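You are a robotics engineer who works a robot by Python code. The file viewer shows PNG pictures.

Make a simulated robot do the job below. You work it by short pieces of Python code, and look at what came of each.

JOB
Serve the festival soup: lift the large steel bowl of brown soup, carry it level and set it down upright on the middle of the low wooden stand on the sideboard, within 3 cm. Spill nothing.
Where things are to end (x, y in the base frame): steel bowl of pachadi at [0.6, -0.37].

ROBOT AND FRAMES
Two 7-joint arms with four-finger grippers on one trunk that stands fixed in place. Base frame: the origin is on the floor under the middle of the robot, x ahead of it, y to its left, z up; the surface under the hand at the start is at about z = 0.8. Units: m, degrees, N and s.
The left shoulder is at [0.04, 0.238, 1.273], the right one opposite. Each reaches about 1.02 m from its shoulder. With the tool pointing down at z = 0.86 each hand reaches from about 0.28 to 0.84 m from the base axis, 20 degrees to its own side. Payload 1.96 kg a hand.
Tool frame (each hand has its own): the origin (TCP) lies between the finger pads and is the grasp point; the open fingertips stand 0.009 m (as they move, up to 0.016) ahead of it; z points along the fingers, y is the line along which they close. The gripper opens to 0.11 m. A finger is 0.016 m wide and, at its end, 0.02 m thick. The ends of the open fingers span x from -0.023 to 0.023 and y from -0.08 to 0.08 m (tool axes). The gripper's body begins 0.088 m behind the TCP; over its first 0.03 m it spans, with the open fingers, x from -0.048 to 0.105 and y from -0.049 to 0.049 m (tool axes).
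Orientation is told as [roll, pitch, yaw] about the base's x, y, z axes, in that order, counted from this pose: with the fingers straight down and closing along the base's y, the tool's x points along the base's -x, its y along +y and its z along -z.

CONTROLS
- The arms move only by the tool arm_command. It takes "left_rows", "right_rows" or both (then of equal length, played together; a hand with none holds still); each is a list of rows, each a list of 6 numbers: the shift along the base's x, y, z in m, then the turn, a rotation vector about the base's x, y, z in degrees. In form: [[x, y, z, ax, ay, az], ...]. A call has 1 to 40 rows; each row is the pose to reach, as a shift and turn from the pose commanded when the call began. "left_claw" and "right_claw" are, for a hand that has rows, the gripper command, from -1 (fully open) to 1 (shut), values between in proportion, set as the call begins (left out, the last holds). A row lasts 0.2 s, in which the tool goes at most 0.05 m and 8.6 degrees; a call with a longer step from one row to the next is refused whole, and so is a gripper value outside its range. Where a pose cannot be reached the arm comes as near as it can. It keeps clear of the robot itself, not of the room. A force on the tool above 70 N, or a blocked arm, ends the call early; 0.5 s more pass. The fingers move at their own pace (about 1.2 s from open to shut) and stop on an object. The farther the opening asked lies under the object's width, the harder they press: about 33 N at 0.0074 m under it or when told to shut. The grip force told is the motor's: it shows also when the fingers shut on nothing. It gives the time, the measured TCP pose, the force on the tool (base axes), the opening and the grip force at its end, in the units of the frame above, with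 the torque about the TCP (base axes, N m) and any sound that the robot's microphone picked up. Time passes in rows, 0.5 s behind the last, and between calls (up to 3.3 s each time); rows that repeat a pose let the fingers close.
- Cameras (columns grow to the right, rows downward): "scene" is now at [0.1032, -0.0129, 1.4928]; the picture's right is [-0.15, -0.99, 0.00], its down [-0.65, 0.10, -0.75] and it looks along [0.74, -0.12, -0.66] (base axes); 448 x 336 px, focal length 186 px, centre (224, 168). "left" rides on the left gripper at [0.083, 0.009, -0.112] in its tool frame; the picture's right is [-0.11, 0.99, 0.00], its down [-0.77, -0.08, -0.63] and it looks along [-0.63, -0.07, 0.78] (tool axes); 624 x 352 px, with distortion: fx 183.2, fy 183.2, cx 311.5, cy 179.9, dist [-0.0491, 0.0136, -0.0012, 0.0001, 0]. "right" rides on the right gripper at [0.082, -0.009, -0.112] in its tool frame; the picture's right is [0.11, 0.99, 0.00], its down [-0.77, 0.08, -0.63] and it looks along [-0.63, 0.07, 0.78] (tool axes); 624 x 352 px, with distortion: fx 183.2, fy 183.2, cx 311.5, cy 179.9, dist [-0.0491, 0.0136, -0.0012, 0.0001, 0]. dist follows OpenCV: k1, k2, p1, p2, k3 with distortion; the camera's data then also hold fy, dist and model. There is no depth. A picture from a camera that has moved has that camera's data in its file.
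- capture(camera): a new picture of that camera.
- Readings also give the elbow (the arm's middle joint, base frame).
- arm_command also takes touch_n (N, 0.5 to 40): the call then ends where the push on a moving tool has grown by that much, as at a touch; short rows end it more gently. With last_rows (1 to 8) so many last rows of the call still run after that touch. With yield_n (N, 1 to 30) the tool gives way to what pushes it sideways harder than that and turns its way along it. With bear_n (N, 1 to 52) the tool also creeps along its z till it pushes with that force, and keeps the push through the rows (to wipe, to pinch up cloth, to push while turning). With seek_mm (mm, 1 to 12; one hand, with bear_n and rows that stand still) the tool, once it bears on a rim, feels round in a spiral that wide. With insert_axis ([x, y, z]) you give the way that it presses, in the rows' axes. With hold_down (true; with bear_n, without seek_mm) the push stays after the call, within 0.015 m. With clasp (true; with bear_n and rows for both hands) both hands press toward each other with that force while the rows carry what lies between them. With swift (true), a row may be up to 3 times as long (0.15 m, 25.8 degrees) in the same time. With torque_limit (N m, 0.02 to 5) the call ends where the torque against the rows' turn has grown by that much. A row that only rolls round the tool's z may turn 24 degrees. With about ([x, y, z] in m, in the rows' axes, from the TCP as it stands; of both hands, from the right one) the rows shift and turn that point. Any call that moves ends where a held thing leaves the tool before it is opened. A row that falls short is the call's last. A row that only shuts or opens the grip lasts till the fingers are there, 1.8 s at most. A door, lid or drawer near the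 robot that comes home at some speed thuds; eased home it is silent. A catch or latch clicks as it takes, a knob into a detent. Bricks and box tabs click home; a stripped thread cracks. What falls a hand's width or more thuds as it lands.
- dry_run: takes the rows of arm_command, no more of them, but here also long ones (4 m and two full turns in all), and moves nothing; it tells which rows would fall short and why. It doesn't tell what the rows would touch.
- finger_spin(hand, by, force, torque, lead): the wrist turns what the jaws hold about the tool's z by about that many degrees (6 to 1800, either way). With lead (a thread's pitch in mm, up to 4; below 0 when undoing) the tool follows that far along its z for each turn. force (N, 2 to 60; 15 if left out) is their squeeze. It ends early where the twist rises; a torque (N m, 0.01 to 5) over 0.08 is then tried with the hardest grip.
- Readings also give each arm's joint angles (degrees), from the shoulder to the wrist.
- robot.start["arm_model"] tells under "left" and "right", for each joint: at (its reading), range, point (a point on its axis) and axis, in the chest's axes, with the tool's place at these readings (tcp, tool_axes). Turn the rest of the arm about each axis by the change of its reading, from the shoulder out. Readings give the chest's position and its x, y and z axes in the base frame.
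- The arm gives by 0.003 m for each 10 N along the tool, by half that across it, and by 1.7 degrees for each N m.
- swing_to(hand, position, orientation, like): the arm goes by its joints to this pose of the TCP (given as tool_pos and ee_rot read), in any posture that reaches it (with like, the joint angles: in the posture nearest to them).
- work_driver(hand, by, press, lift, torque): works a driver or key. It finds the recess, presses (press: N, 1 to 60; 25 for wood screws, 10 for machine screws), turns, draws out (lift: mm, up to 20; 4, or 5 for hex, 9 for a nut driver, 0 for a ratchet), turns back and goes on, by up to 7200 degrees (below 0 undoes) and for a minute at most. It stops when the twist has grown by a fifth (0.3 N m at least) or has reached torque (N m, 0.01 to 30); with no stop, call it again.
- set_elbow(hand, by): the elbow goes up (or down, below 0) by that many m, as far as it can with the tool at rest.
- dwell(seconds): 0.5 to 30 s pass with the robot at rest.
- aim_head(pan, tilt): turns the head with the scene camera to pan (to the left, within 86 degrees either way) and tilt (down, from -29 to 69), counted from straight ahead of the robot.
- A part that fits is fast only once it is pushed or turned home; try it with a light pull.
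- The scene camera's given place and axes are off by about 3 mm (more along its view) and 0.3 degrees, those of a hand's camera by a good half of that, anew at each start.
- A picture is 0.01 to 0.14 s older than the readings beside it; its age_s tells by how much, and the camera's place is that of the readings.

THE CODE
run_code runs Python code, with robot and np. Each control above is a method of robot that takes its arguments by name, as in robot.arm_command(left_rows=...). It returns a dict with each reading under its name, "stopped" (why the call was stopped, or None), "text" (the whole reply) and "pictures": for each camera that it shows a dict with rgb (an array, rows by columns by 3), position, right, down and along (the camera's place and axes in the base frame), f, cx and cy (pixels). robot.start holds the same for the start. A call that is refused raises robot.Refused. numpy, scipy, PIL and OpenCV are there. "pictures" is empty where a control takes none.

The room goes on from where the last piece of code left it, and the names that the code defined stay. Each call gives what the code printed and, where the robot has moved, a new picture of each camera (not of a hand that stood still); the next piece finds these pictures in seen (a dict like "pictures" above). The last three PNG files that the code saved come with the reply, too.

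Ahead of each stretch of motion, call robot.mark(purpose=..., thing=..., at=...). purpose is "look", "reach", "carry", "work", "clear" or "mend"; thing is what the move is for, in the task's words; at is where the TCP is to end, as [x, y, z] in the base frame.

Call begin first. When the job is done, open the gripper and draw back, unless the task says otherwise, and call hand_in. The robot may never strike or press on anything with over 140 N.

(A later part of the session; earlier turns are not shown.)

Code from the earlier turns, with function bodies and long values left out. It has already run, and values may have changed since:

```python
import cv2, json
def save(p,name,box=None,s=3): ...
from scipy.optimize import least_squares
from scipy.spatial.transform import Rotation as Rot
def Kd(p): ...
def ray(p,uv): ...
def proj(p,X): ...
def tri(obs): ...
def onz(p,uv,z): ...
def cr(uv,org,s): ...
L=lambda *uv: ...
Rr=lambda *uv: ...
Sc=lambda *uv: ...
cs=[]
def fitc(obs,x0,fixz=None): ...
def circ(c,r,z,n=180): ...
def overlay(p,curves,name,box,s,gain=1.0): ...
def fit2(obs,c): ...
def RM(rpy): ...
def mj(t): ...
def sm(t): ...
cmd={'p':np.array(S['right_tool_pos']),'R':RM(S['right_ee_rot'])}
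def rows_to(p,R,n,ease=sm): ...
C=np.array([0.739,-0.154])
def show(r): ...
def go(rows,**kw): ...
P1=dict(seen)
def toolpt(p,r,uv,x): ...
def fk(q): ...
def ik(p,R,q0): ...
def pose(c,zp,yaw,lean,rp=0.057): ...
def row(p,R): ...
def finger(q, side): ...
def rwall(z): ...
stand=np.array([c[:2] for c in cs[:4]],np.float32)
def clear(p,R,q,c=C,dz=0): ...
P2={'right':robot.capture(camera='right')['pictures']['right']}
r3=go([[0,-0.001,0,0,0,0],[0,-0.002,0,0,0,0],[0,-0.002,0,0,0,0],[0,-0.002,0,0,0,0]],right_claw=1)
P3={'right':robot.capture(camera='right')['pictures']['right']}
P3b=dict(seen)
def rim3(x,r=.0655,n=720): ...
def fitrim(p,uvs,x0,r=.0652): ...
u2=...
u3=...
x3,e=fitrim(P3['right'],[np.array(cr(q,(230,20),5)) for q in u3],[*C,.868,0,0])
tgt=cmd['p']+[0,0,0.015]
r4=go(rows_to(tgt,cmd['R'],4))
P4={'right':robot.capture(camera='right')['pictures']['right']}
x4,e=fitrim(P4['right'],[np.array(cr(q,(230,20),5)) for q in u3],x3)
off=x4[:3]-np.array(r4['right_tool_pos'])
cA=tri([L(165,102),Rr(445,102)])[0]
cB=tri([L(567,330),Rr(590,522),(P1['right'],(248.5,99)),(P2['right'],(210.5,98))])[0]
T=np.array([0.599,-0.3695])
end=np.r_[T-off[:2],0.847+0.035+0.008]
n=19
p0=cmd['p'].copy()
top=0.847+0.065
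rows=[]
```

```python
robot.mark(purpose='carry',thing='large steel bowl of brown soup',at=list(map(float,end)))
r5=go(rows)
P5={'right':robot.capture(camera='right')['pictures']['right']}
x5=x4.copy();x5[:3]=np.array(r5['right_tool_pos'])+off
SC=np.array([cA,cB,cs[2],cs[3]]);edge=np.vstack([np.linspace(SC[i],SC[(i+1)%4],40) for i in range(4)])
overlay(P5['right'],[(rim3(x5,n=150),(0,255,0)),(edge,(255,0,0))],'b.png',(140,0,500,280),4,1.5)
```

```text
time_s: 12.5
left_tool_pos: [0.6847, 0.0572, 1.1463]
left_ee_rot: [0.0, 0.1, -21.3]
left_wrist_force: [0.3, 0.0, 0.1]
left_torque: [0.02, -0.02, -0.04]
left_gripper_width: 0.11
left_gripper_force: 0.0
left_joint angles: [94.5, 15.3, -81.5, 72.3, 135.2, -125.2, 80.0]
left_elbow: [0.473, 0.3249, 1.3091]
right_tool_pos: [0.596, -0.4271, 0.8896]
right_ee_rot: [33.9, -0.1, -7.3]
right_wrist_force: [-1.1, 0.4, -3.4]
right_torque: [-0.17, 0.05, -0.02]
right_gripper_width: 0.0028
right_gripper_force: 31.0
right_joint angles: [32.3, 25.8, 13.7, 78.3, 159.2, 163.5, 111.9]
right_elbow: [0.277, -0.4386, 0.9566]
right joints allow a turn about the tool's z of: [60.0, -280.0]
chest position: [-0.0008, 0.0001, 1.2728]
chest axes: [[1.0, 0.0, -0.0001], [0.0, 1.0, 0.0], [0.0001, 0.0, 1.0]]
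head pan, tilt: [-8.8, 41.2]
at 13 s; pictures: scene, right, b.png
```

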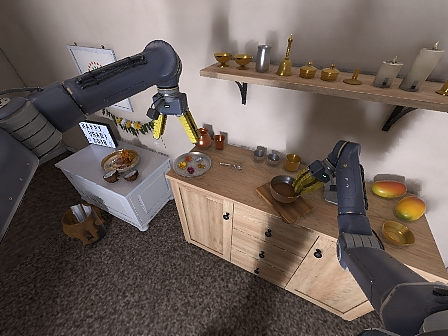

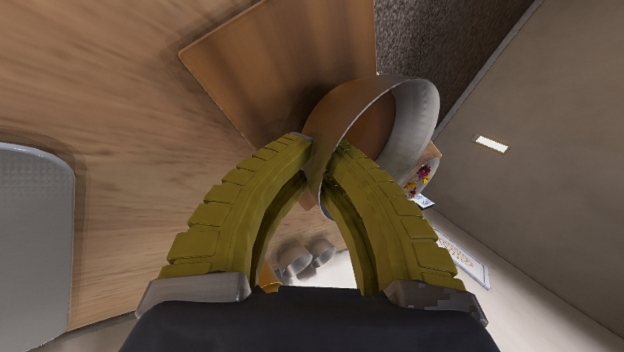

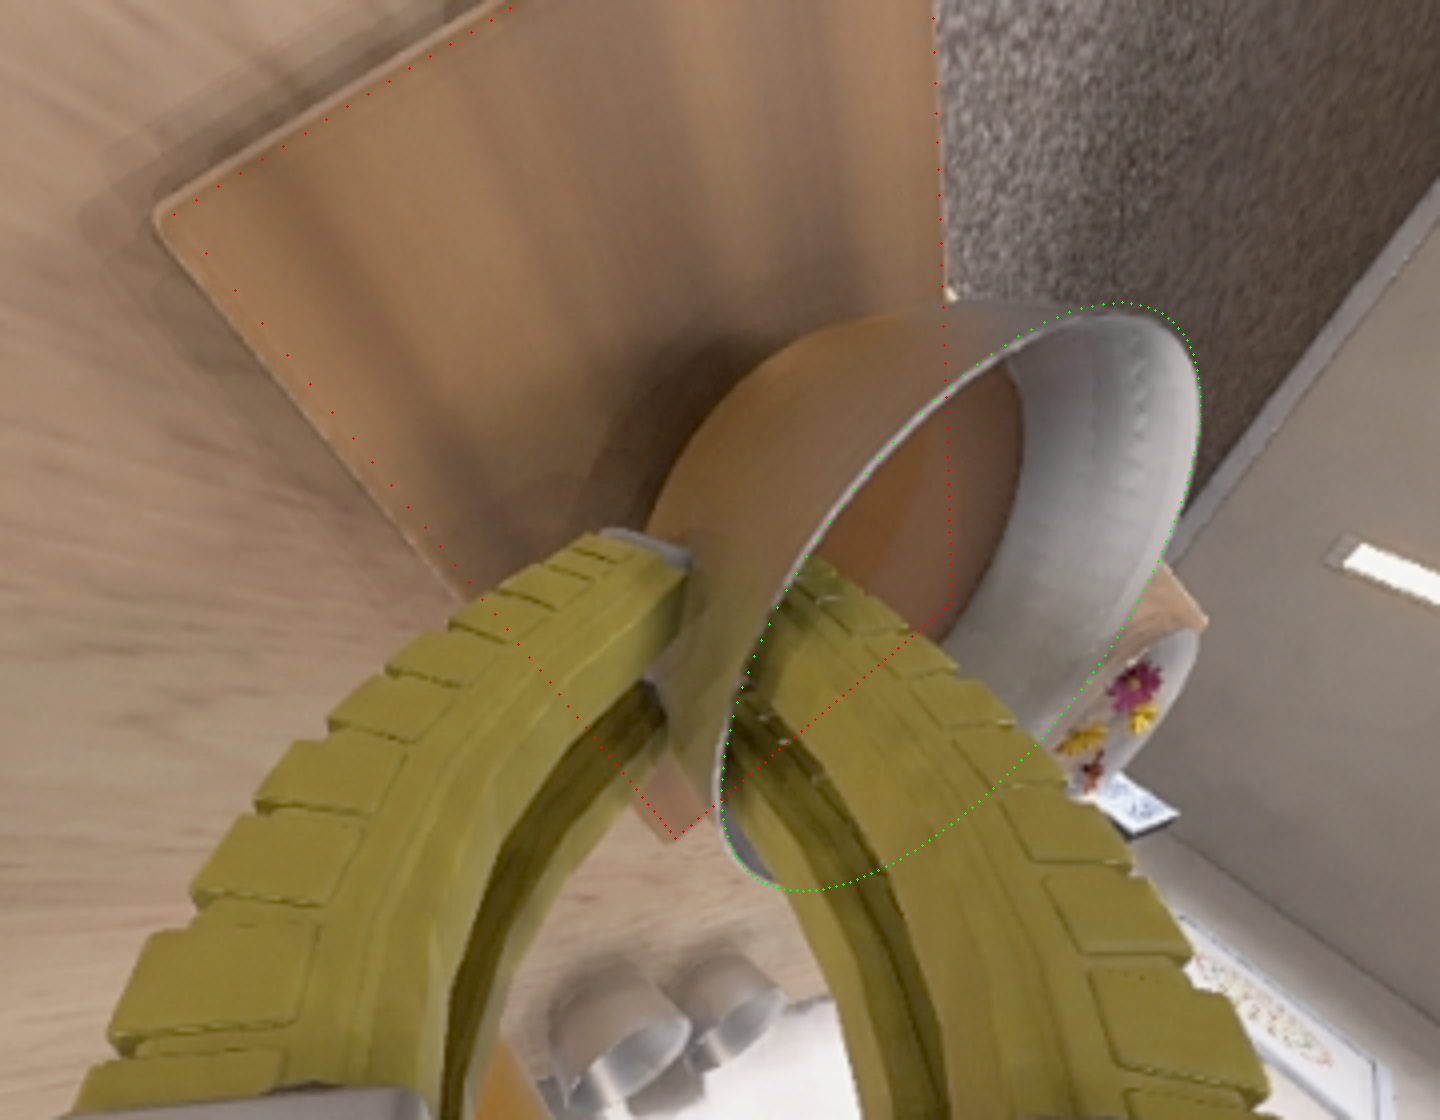

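```python
rows=[[0,0,-0.0018*(i+1),0,0,0] for i in range(11)]
print(robot.dry_run(right_rows=rows)['text'])
robot.mark(purpose='carry',thing='large steel bowl of brown soup',at=list(map(float,cmd['p']+[0,0,-0.011])))
r6=go(rows,touch_n=2.5)
P6={'right':robot.capture(camera='right')['pictures']['right']}
x6=x4.copy();x6[:3]=np.array(r6['right_tool_pos'])+off
overlay(P6['right'],[(rim3(x6,n=150),(0,255,0)),(edge,(255,0,0))],'b.png',(140,0,500,280),4,1.5)
```

```text
every row is in reach
time_s: 14.3
left_tool_pos: [0.6847, 0.0572, 1.1463]
left_ee_rot: [0.0, 0.1, -21.3]
left_wrist_force: [0.5, -0.1, 0.3]
left_torque: [-0.02, -0.01, -0.02]
left_gripper_width: 0.11
left_gripper_force: 0.0
left_joint angles: [94.5, 15.3, -81.5, 72.3, 135.2, -125.2, 80.0]
left_elbow: [0.473, 0.3249, 1.3091]
right_tool_pos: [0.5977, -0.4273, 0.8814]
right_ee_rot: [33.9, 0.0, -7.3]
right_wrist_force: [-0.1, -0.8, -1.7]
right_torque: [-0.17, 0.01, 0.0]
right_gripper_width: 0.0028
right_gripper_force: 31.2
right_joint angles: [32.1, 25.1, 14.5, 77.5, 158.6, 162.7, 111.4]
right_elbow: [0.2783, -0.4342, 0.9521]
right joints allow a turn about the tool's z of: [60.0, -280.0]
chest position: [-0.0008, 0.0, 1.2728]
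chest axes: [[1.0, 0.0, -0.0001], [0.0, 1.0, 0.0001], [0.0001, -0.0001, 1.0]]
head pan, tilt: [-8.8, 41.2]
stopped in row 7 (right hand): the force on the tool changed by as much as was asked; the commanded pose now lies on the row's line, as far along as the tool got
at 14 s; pictures: scene, right, b.png
```

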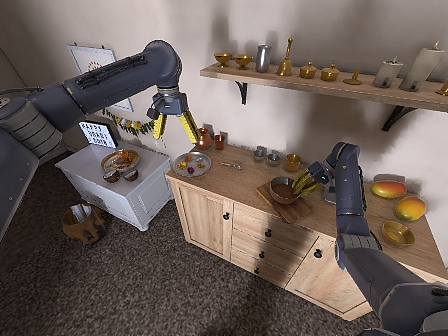

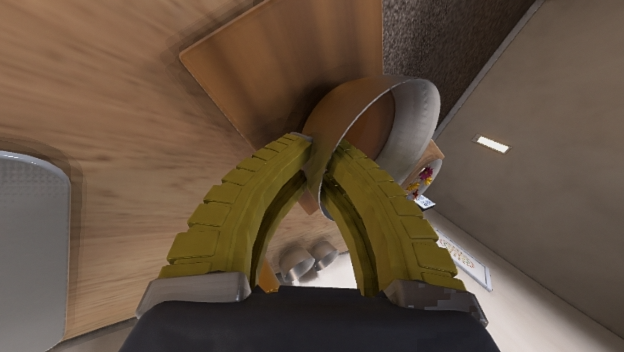

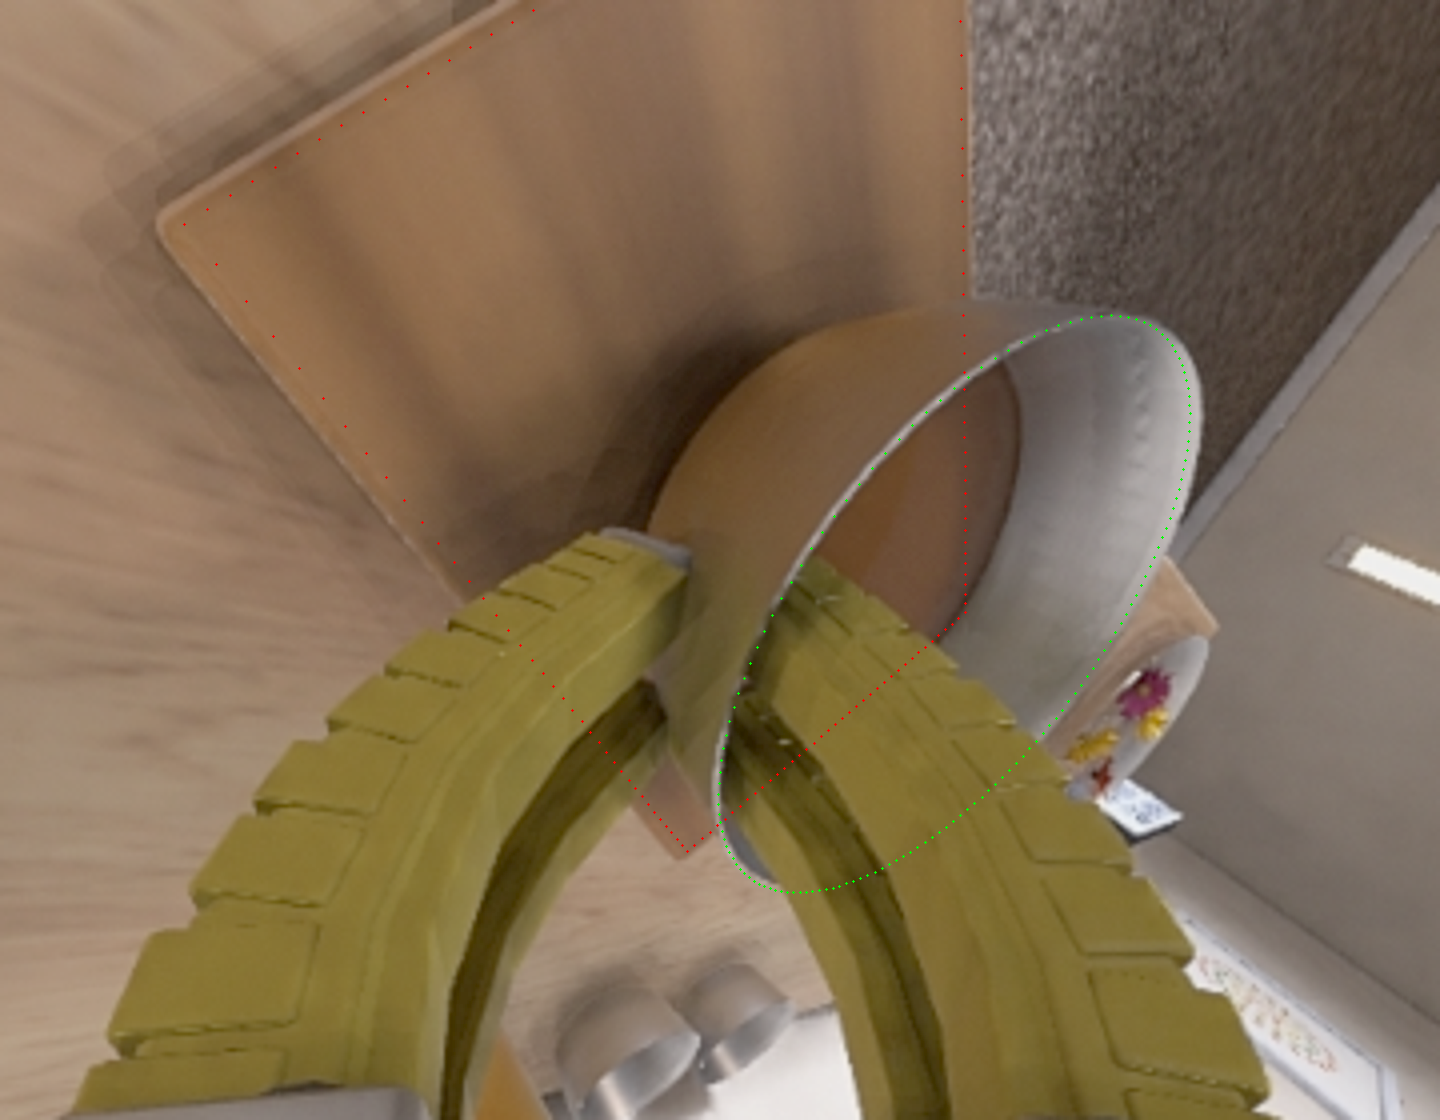

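```python
cb=np.array([0.5995,-0.3694])
p0=cmd['p'].copy();Rs=cmd['R'].copy()
upP=np.array([0.590,-0.440,0.965]);upR=RM([20,0,-10])
n=7;rv=Rot.from_matrix(upR@Rs.T).as_rotvec(degrees=True);rowsU=[]
for i in range(n):
    t=(i+1)/n;a=sm(np.clip((t-0.3)/0.7,0,1));b=sm(t)
    o=(upP-p0)*np.array([a,b,b]);rowsU.append(list(map(float,np.r_[o,rv*a])))
    print(i,p0+o,{k:tuple(map(float,v)) for k,v in clear(p0+o,Rot.from_rotvec(rv*a,degrees=True).as_matrix()@Rs,9.0,cb,0.035).items()})
finP=np.array([0.52,-0.50,1.05]);finR=RM([5,0,-15])
rowsF=[row(upP+(finP-upP)*s,Rot.from_rotvec(Rot.from_matrix(finR@upR.T).as_rotvec()*s).as_matrix()@upR) for s in [sm((i+1)/7) for i in range(7)]]
print(robot.dry_run(right_rows=rowsU+rowsF)['text'])
```

```text
0 [ 0.5977 -0.428   0.886 ] {1: (0.0113, 0.8874, 0.0514), -1: (0.0085, 0.8545, 0.0185)}
1 [ 0.5977 -0.4298  0.898 ] {1: (0.0133, 0.8994, 0.0634), -1: (0.0076, 0.8665, 0.0305)}
2 [ 0.597  -0.4323  0.9143] {1: (0.0177, 0.9153, 0.0793), -1: (0.0068, 0.8832, 0.0473)}
3 [ 0.5951 -0.435   0.9321] {1: (0.0309, 0.932, 0.096), -1: (0.0164, 0.9024, 0.0665)}
4 [ 0.5928 -0.4375  0.9484] {1: (0.0448, 0.947, 0.111), -1: (0.0321, 0.9206, 0.0846)}
5 [ 0.5908 -0.4393  0.9604] {1: (0.0553, 0.9578, 0.1218), -1: (0.0446, 0.9342, 0.0982)}
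6 [ 0.59  -0.44   0.965] {1: (0.0593, 0.9619, 0.1259), -1: (0.0496, 0.9396, 0.1036)}
right hand would fall short: row 5, 6, 7, 8, 9, 10, 11, 12, 13, 14 (row 5: joint 5, 6 at its end (1 is at the shoulder); short by 0.018 m and 4.0 degrees; another posture of the arm reaches the last pose)
at 14 s; pictures: scene
```

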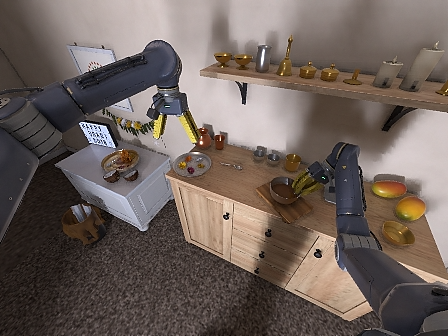

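```python
def way(upP,upE,finP,finE,t0=0.1):
    upP=np.array(upP);finP=np.array(finP);upR=RM(upE);finR=RM(finE)
    n=7;rv=Rot.from_matrix(upR@Rs.T).as_rotvec(degrees=True);U=[];cl=[]
    for i in range(n):
        t=(i+1)/n;a=sm(np.clip((t-t0)/(1-t0),0,1));b=sm(t)
        o=(upP-p0)*np.array([a,b,b]);U.append(list(map(float,np.r_[o,rv*a])))
        c=clear(p0+o,Rot.from_rotvec(rv*a,degrees=True).as_matrix()@Rs,9.0,cb,0.035);cl.append((float(c[1][0]),float(c[-1][0])))
    F=[row(upP+(finP-upP)*s,Rot.from_rotvec(Rot.from_matrix(finR@upR.T).as_rotvec()*s).as_matrix()@upR) for s in [sm((i+1)/7) for i in range(7)]]
    print(upP,upE,finP,finE,cl);print('  ',robot.dry_run(right_rows=U+F)['text']);return U,F
for a in (([.595,-.445,.955],[34,-14,-7],[.55,-.50,1.03],[30,-35,-7]),
          ([.595,-.445,.955],[34,-20,-7],[.55,-.50,1.03],[34,-40,-7]),
          ([.595,-.445,.955],[30,-20,-7],[.55,-.50,1.03],[25,-40,-7])):
    way(*a)
```

```text
[ 0.595 -0.445  0.955] [34, -14, -7] [ 0.55 -0.5   1.03] [30, -35, -7] [(0.011, 0.0088), (0.0123, 0.0091), (0.0154, 0.0094), (0.0248, 0.0126), (0.0357, 0.0233), (0.0446, 0.0314), (0.0482, 0.0346)]
   every row is in reach
[ 0.595 -0.445  0.955] [34, -20, -7] [ 0.55 -0.5   1.03] [34, -40, -7] [(0.011, 0.0088), (0.0124, 0.0091), (0.0159, 0.0094), (0.0237, 0.0125), (0.034, 0.022), (0.0425, 0.0302), (0.0459, 0.0333)]
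   every row is in reach
[ 0.595 -0.445  0.955] [30, -20, -7] [ 0.55 -0.5   1.03] [25, -40, -7] [(0.011, 0.0089), (0.0124, 0.0092), (0.0156, 0.0097), (0.0232, 0.0132), (0.0332, 0.0229), (0.0414, 0.0319), (0.0447, 0.0352)]
   every row is in reach
at 14 s; pictures: scene
```

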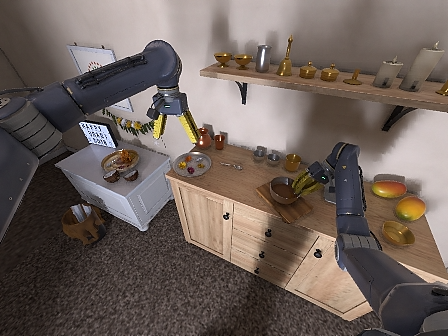

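```python
U,F=way([.595,-.445,.955],[34,-14,-7],[.55,-.50,1.03],[30,-35,-7])
robot.mark(purpose='clear',thing='large steel bowl of brown soup',at=[.595,-.445,.955])
r7=go([[0,0,0,0,0,0]],right_claw=0.42)
if r7['stopped'] is None and r7['right_gripper_width']>0.027 and np.linalg.norm(r7['right_wrist_force'])<3:
    r8=go(U)
    P8={'right':robot.capture(camera='right')['pictures']['right']}
    if r8['stopped'] is None and abs(r8['right_wrist_force'][2])<2.5:
        robot.mark(purpose='clear',thing='large steel bowl of brown soup',at=[.55,-.50,1.03])
        r9=go(rows_to([.55,-.50,1.03],RM([30,-35,-7]),7),right_claw=-1)
```

```text
[ 0.595 -0.445  0.955] [34, -14, -7] [ 0.55 -0.5   1.03] [30, -35, -7] [(0.011, 0.0088), (0.0123, 0.0091), (0.0154, 0.0094), (0.0248, 0.0126), (0.0357, 0.0233), (0.0446, 0.0314), (0.0482, 0.0346)]
   every row is in reach
time_s: 15.1
left_tool_pos: [0.6846, 0.0572, 1.1464]
left_ee_rot: [0.0, 0.1, -21.3]
left_wrist_force: [-0.3, -0.5, -0.3]
left_mean force: [-0.07, -0.37, 0.16]
left_torque: [0.02, -0.01, 0.02]
left_gripper_width: 0.11
left_gripper_force: 0.1
left_joint angles: [94.5, 15.3, -81.5, 72.3, 135.2, -125.2, 80.0]
left_elbow: [0.473, 0.3249, 1.3091]
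right_tool_pos: [0.5977, -0.4274, 0.8816]
right_ee_rot: [33.9, -0.1, -7.3]
right_wrist_force: [-0.3, -0.1, 0.5]
right_mean force: [0.09, 0.07, -0.38]
right_torque: [-0.02, 0.02, 0.0]
right_gripper_width: 0.0333
right_gripper_force: 4.0
right_joint angles: [32.1, 25.1, 14.5, 77.5, 158.6, 162.7, 111.3]
right_elbow: [0.2783, -0.4342, 0.9521]
right joints allow a turn about the tool's z of: [60.0, -280.0]
chest position: [-0.0009, 0.0001, 1.2728]
chest axes: [[1.0, 0.0, 0.0], [0.0, 1.0, 0.0], [0.0, 0.0, 1.0]]
head pan, tilt: [-8.8, 41.2]
time_s: 16.9
left_tool_pos: [0.6845, 0.0572, 1.1463]
left_ee_rot: [0.0, 0.1, -21.3]
left_wrist_force: [0.9, 0.9, -0.1]
left_torque: [-0.01, 0.01, 0.02]
left_gripper_width: 0.11
left_gripper_force: 0.0
left_joint angles: [94.5, 15.3, -81.5, 72.3, 135.2, -125.2, 80.0]
left_elbow: [0.473, 0.3249, 1.3091]
right_tool_pos: [0.5935, -0.4447, 0.9542]
right_ee_rot: [34.1, -14.0, -7.1]
right_wrist_force: [0.0, 1.0, 1.4]
right_torque: [0.02, 0.0, -0.03]
right_gripper_width: 0.0333
right_gripper_force: 4.4
right_joint angles: [31.2, 25.9, 20.7, 89.8, 159.9, 164.3, 108.2]
right_elbow: [0.2676, -0.4456, 0.9531]
right joints allow a turn about the tool's z of: [60.0, -280.0]
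chest position: [-0.001, 0.0, 1.2728]
chest axes: [[1.0, 0.0, 0.0], [0.0, 1.0, 0.0001], [0.0, -0.0001, 1.0]]
head pan, tilt: [-8.8, 41.2]
time_s: 18.7
left_tool_pos: [0.6846, 0.0574, 1.1464]
left_ee_rot: [0.0, 0.1, -21.3]
left_wrist_force: [-0.2, 0.2, -0.1]
left_torque: [0.01, -0.01, 0.0]
left_gripper_width: 0.11
left_gripper_force: 0.2
left_joint angles: [94.5, 15.3, -81.5, 72.3, 135.2, -125.2, 80.0]
left_elbow: [0.473, 0.3249, 1.3091]
right_tool_pos: [0.5483, -0.4991, 1.0322]
right_ee_rot: [30.1, -34.8, -6.6]
right_wrist_force: [-0.5, 0.6, 0.0]
right_torque: [0.0, 0.01, 0.02]
right_gripper_width: 0.1104
right_gripper_force: 0.2
right_joint angles: [27.0, 26.4, 35.1, 105.8, 163.6, 162.7, 100.8]
right_elbow: [0.2411, -0.4521, 0.9394]
right joints allow a turn about the tool's z of: [70.0, -270.0]
chest position: [-0.0009, 0.0002, 1.2728]
chest axes: [[1.0, 0.0, 0.0], [0.0, 1.0, -0.0001], [0.0, 0.0001, 1.0]]
head pan, tilt: [-8.8, 41.2]
at 19 s; pictures: scene, right
```

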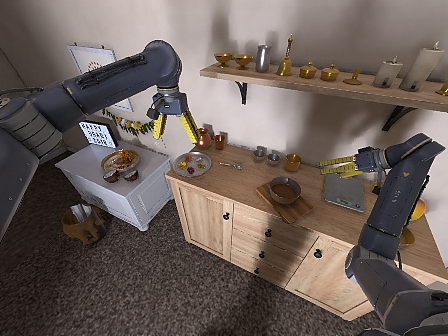

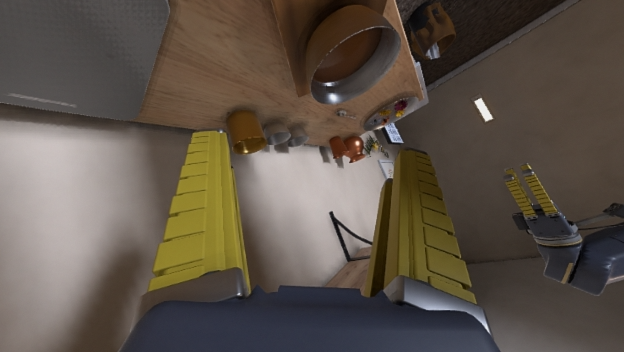

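```python
P9=dict(seen)
cv=[(circ([.6,-.37],.0655,.903),(0,255,0)),(circ([.6,-.37],.056,.865),(255,0,0)),(edge,(0,160,255))]
overlay(P9['right'],cv,'a.png',(260,0,440,135),7,1.6)
overlay(P8['right'],cv,'b.png',(180,0,480,220),4,1.5)
overlay(P9['scene'],[],'c.png',(160,115,380,250),6,1.2)
```

```text
at 19 s; pictures: a.png, b.png, c.png
```

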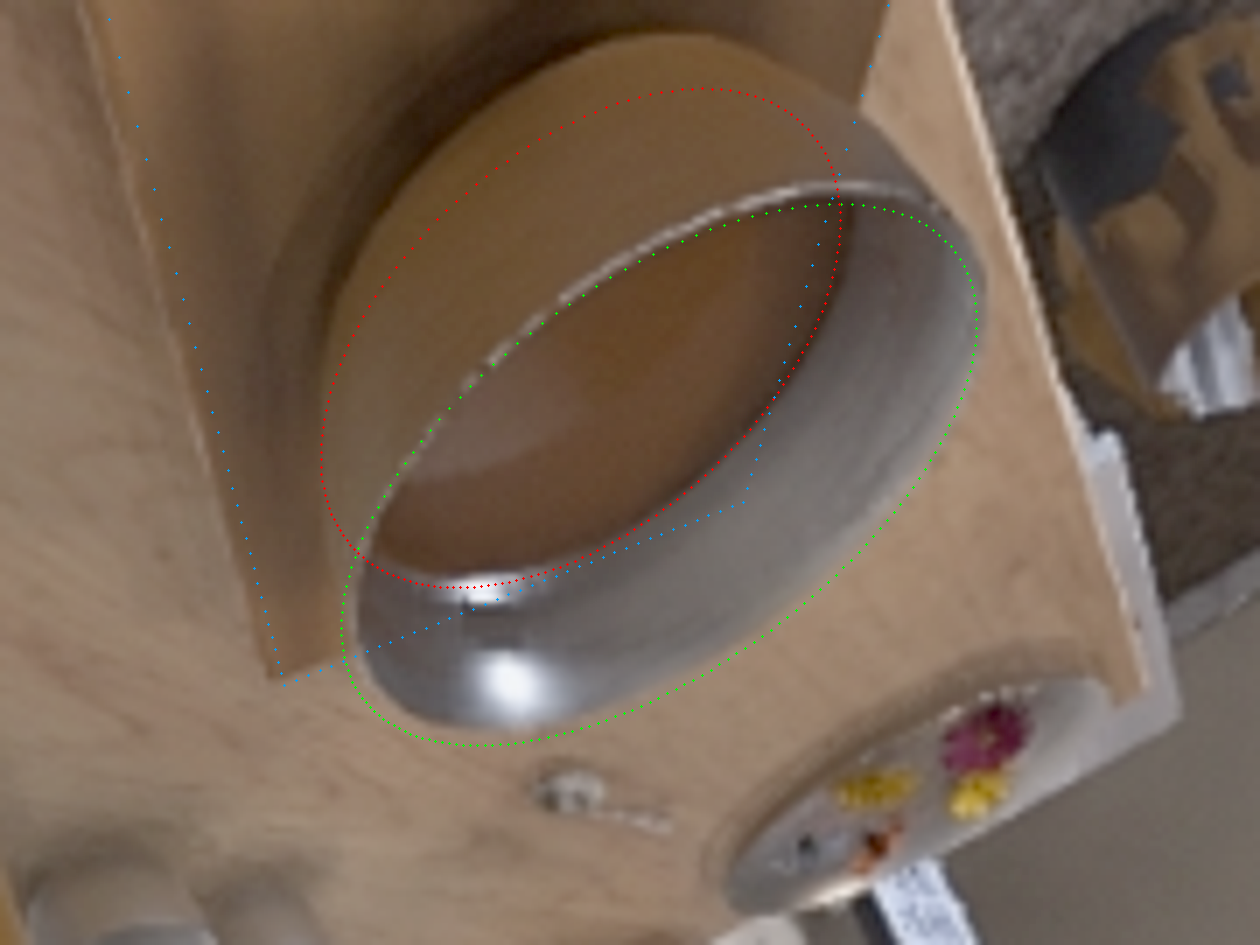

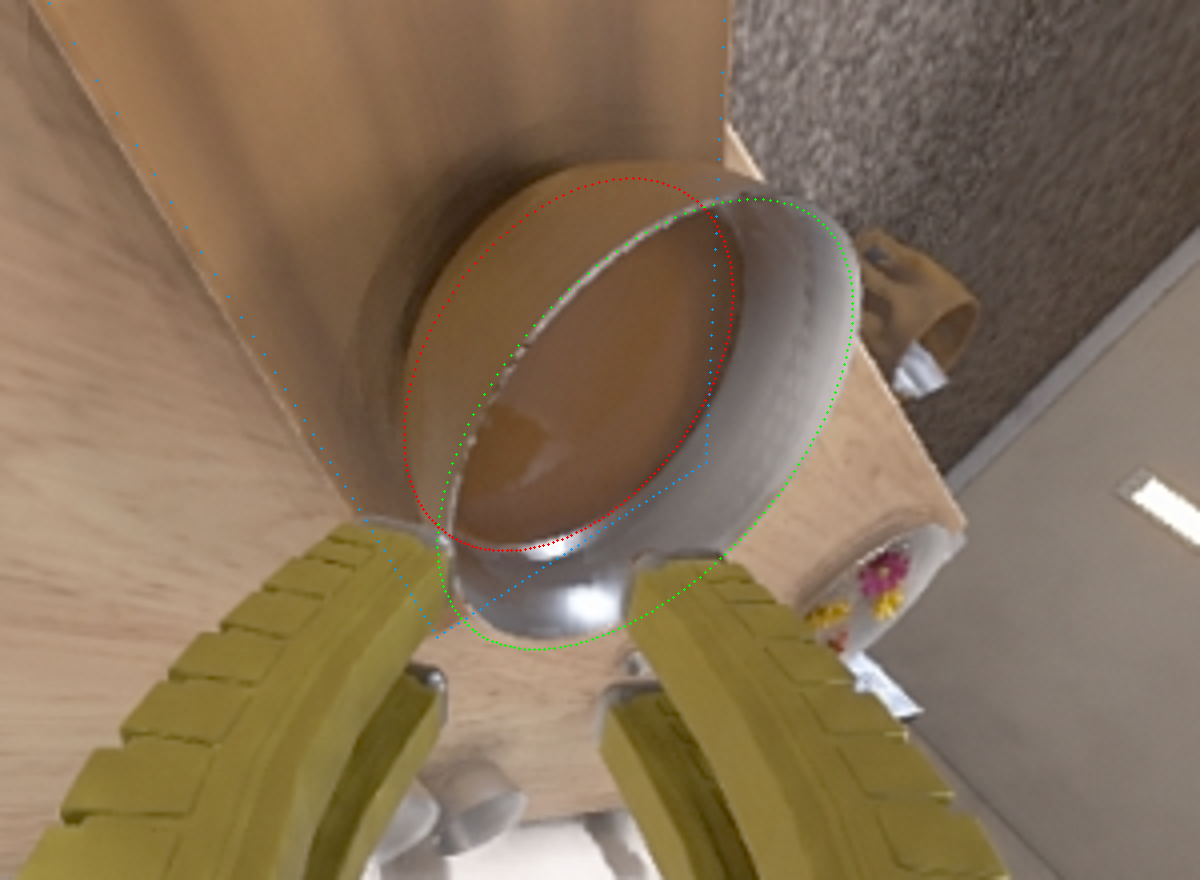

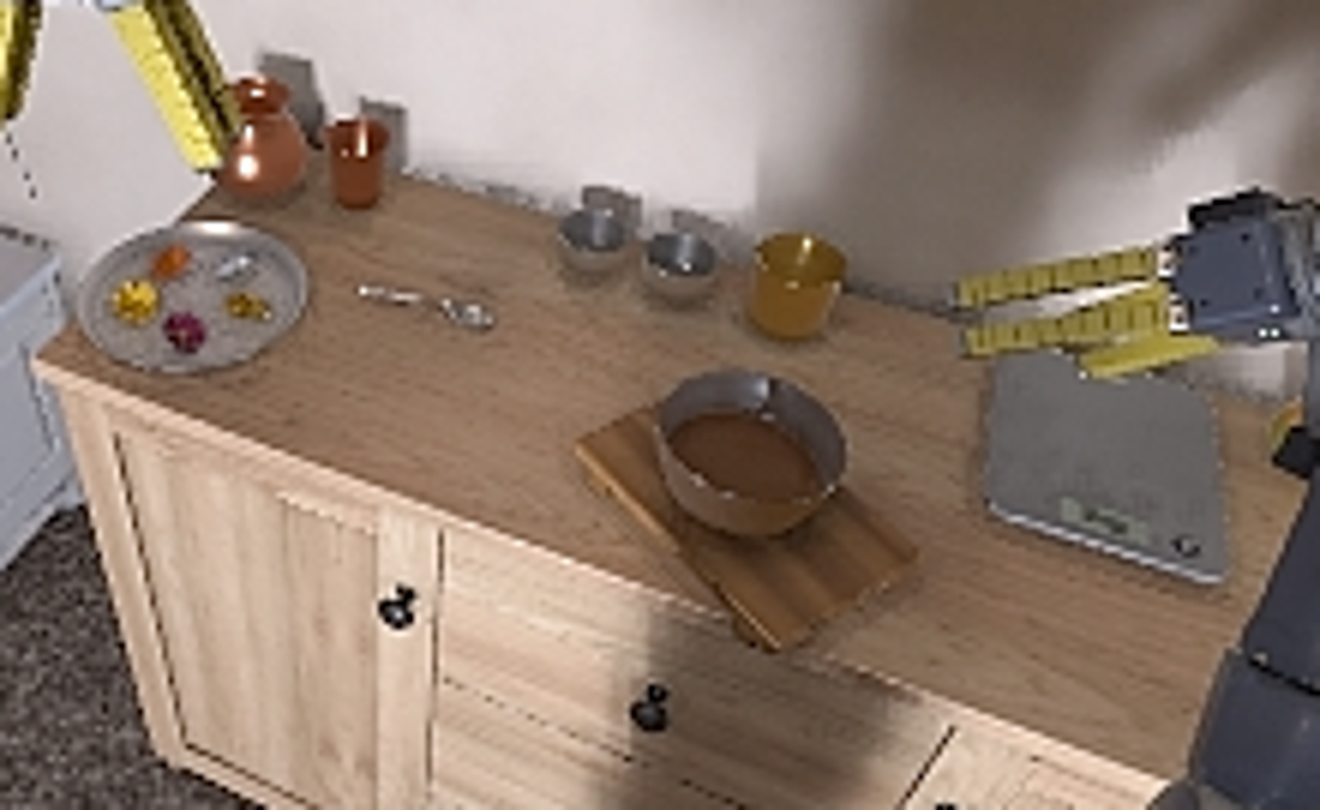

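Request:
hand_in()

```text
Handed in.
```

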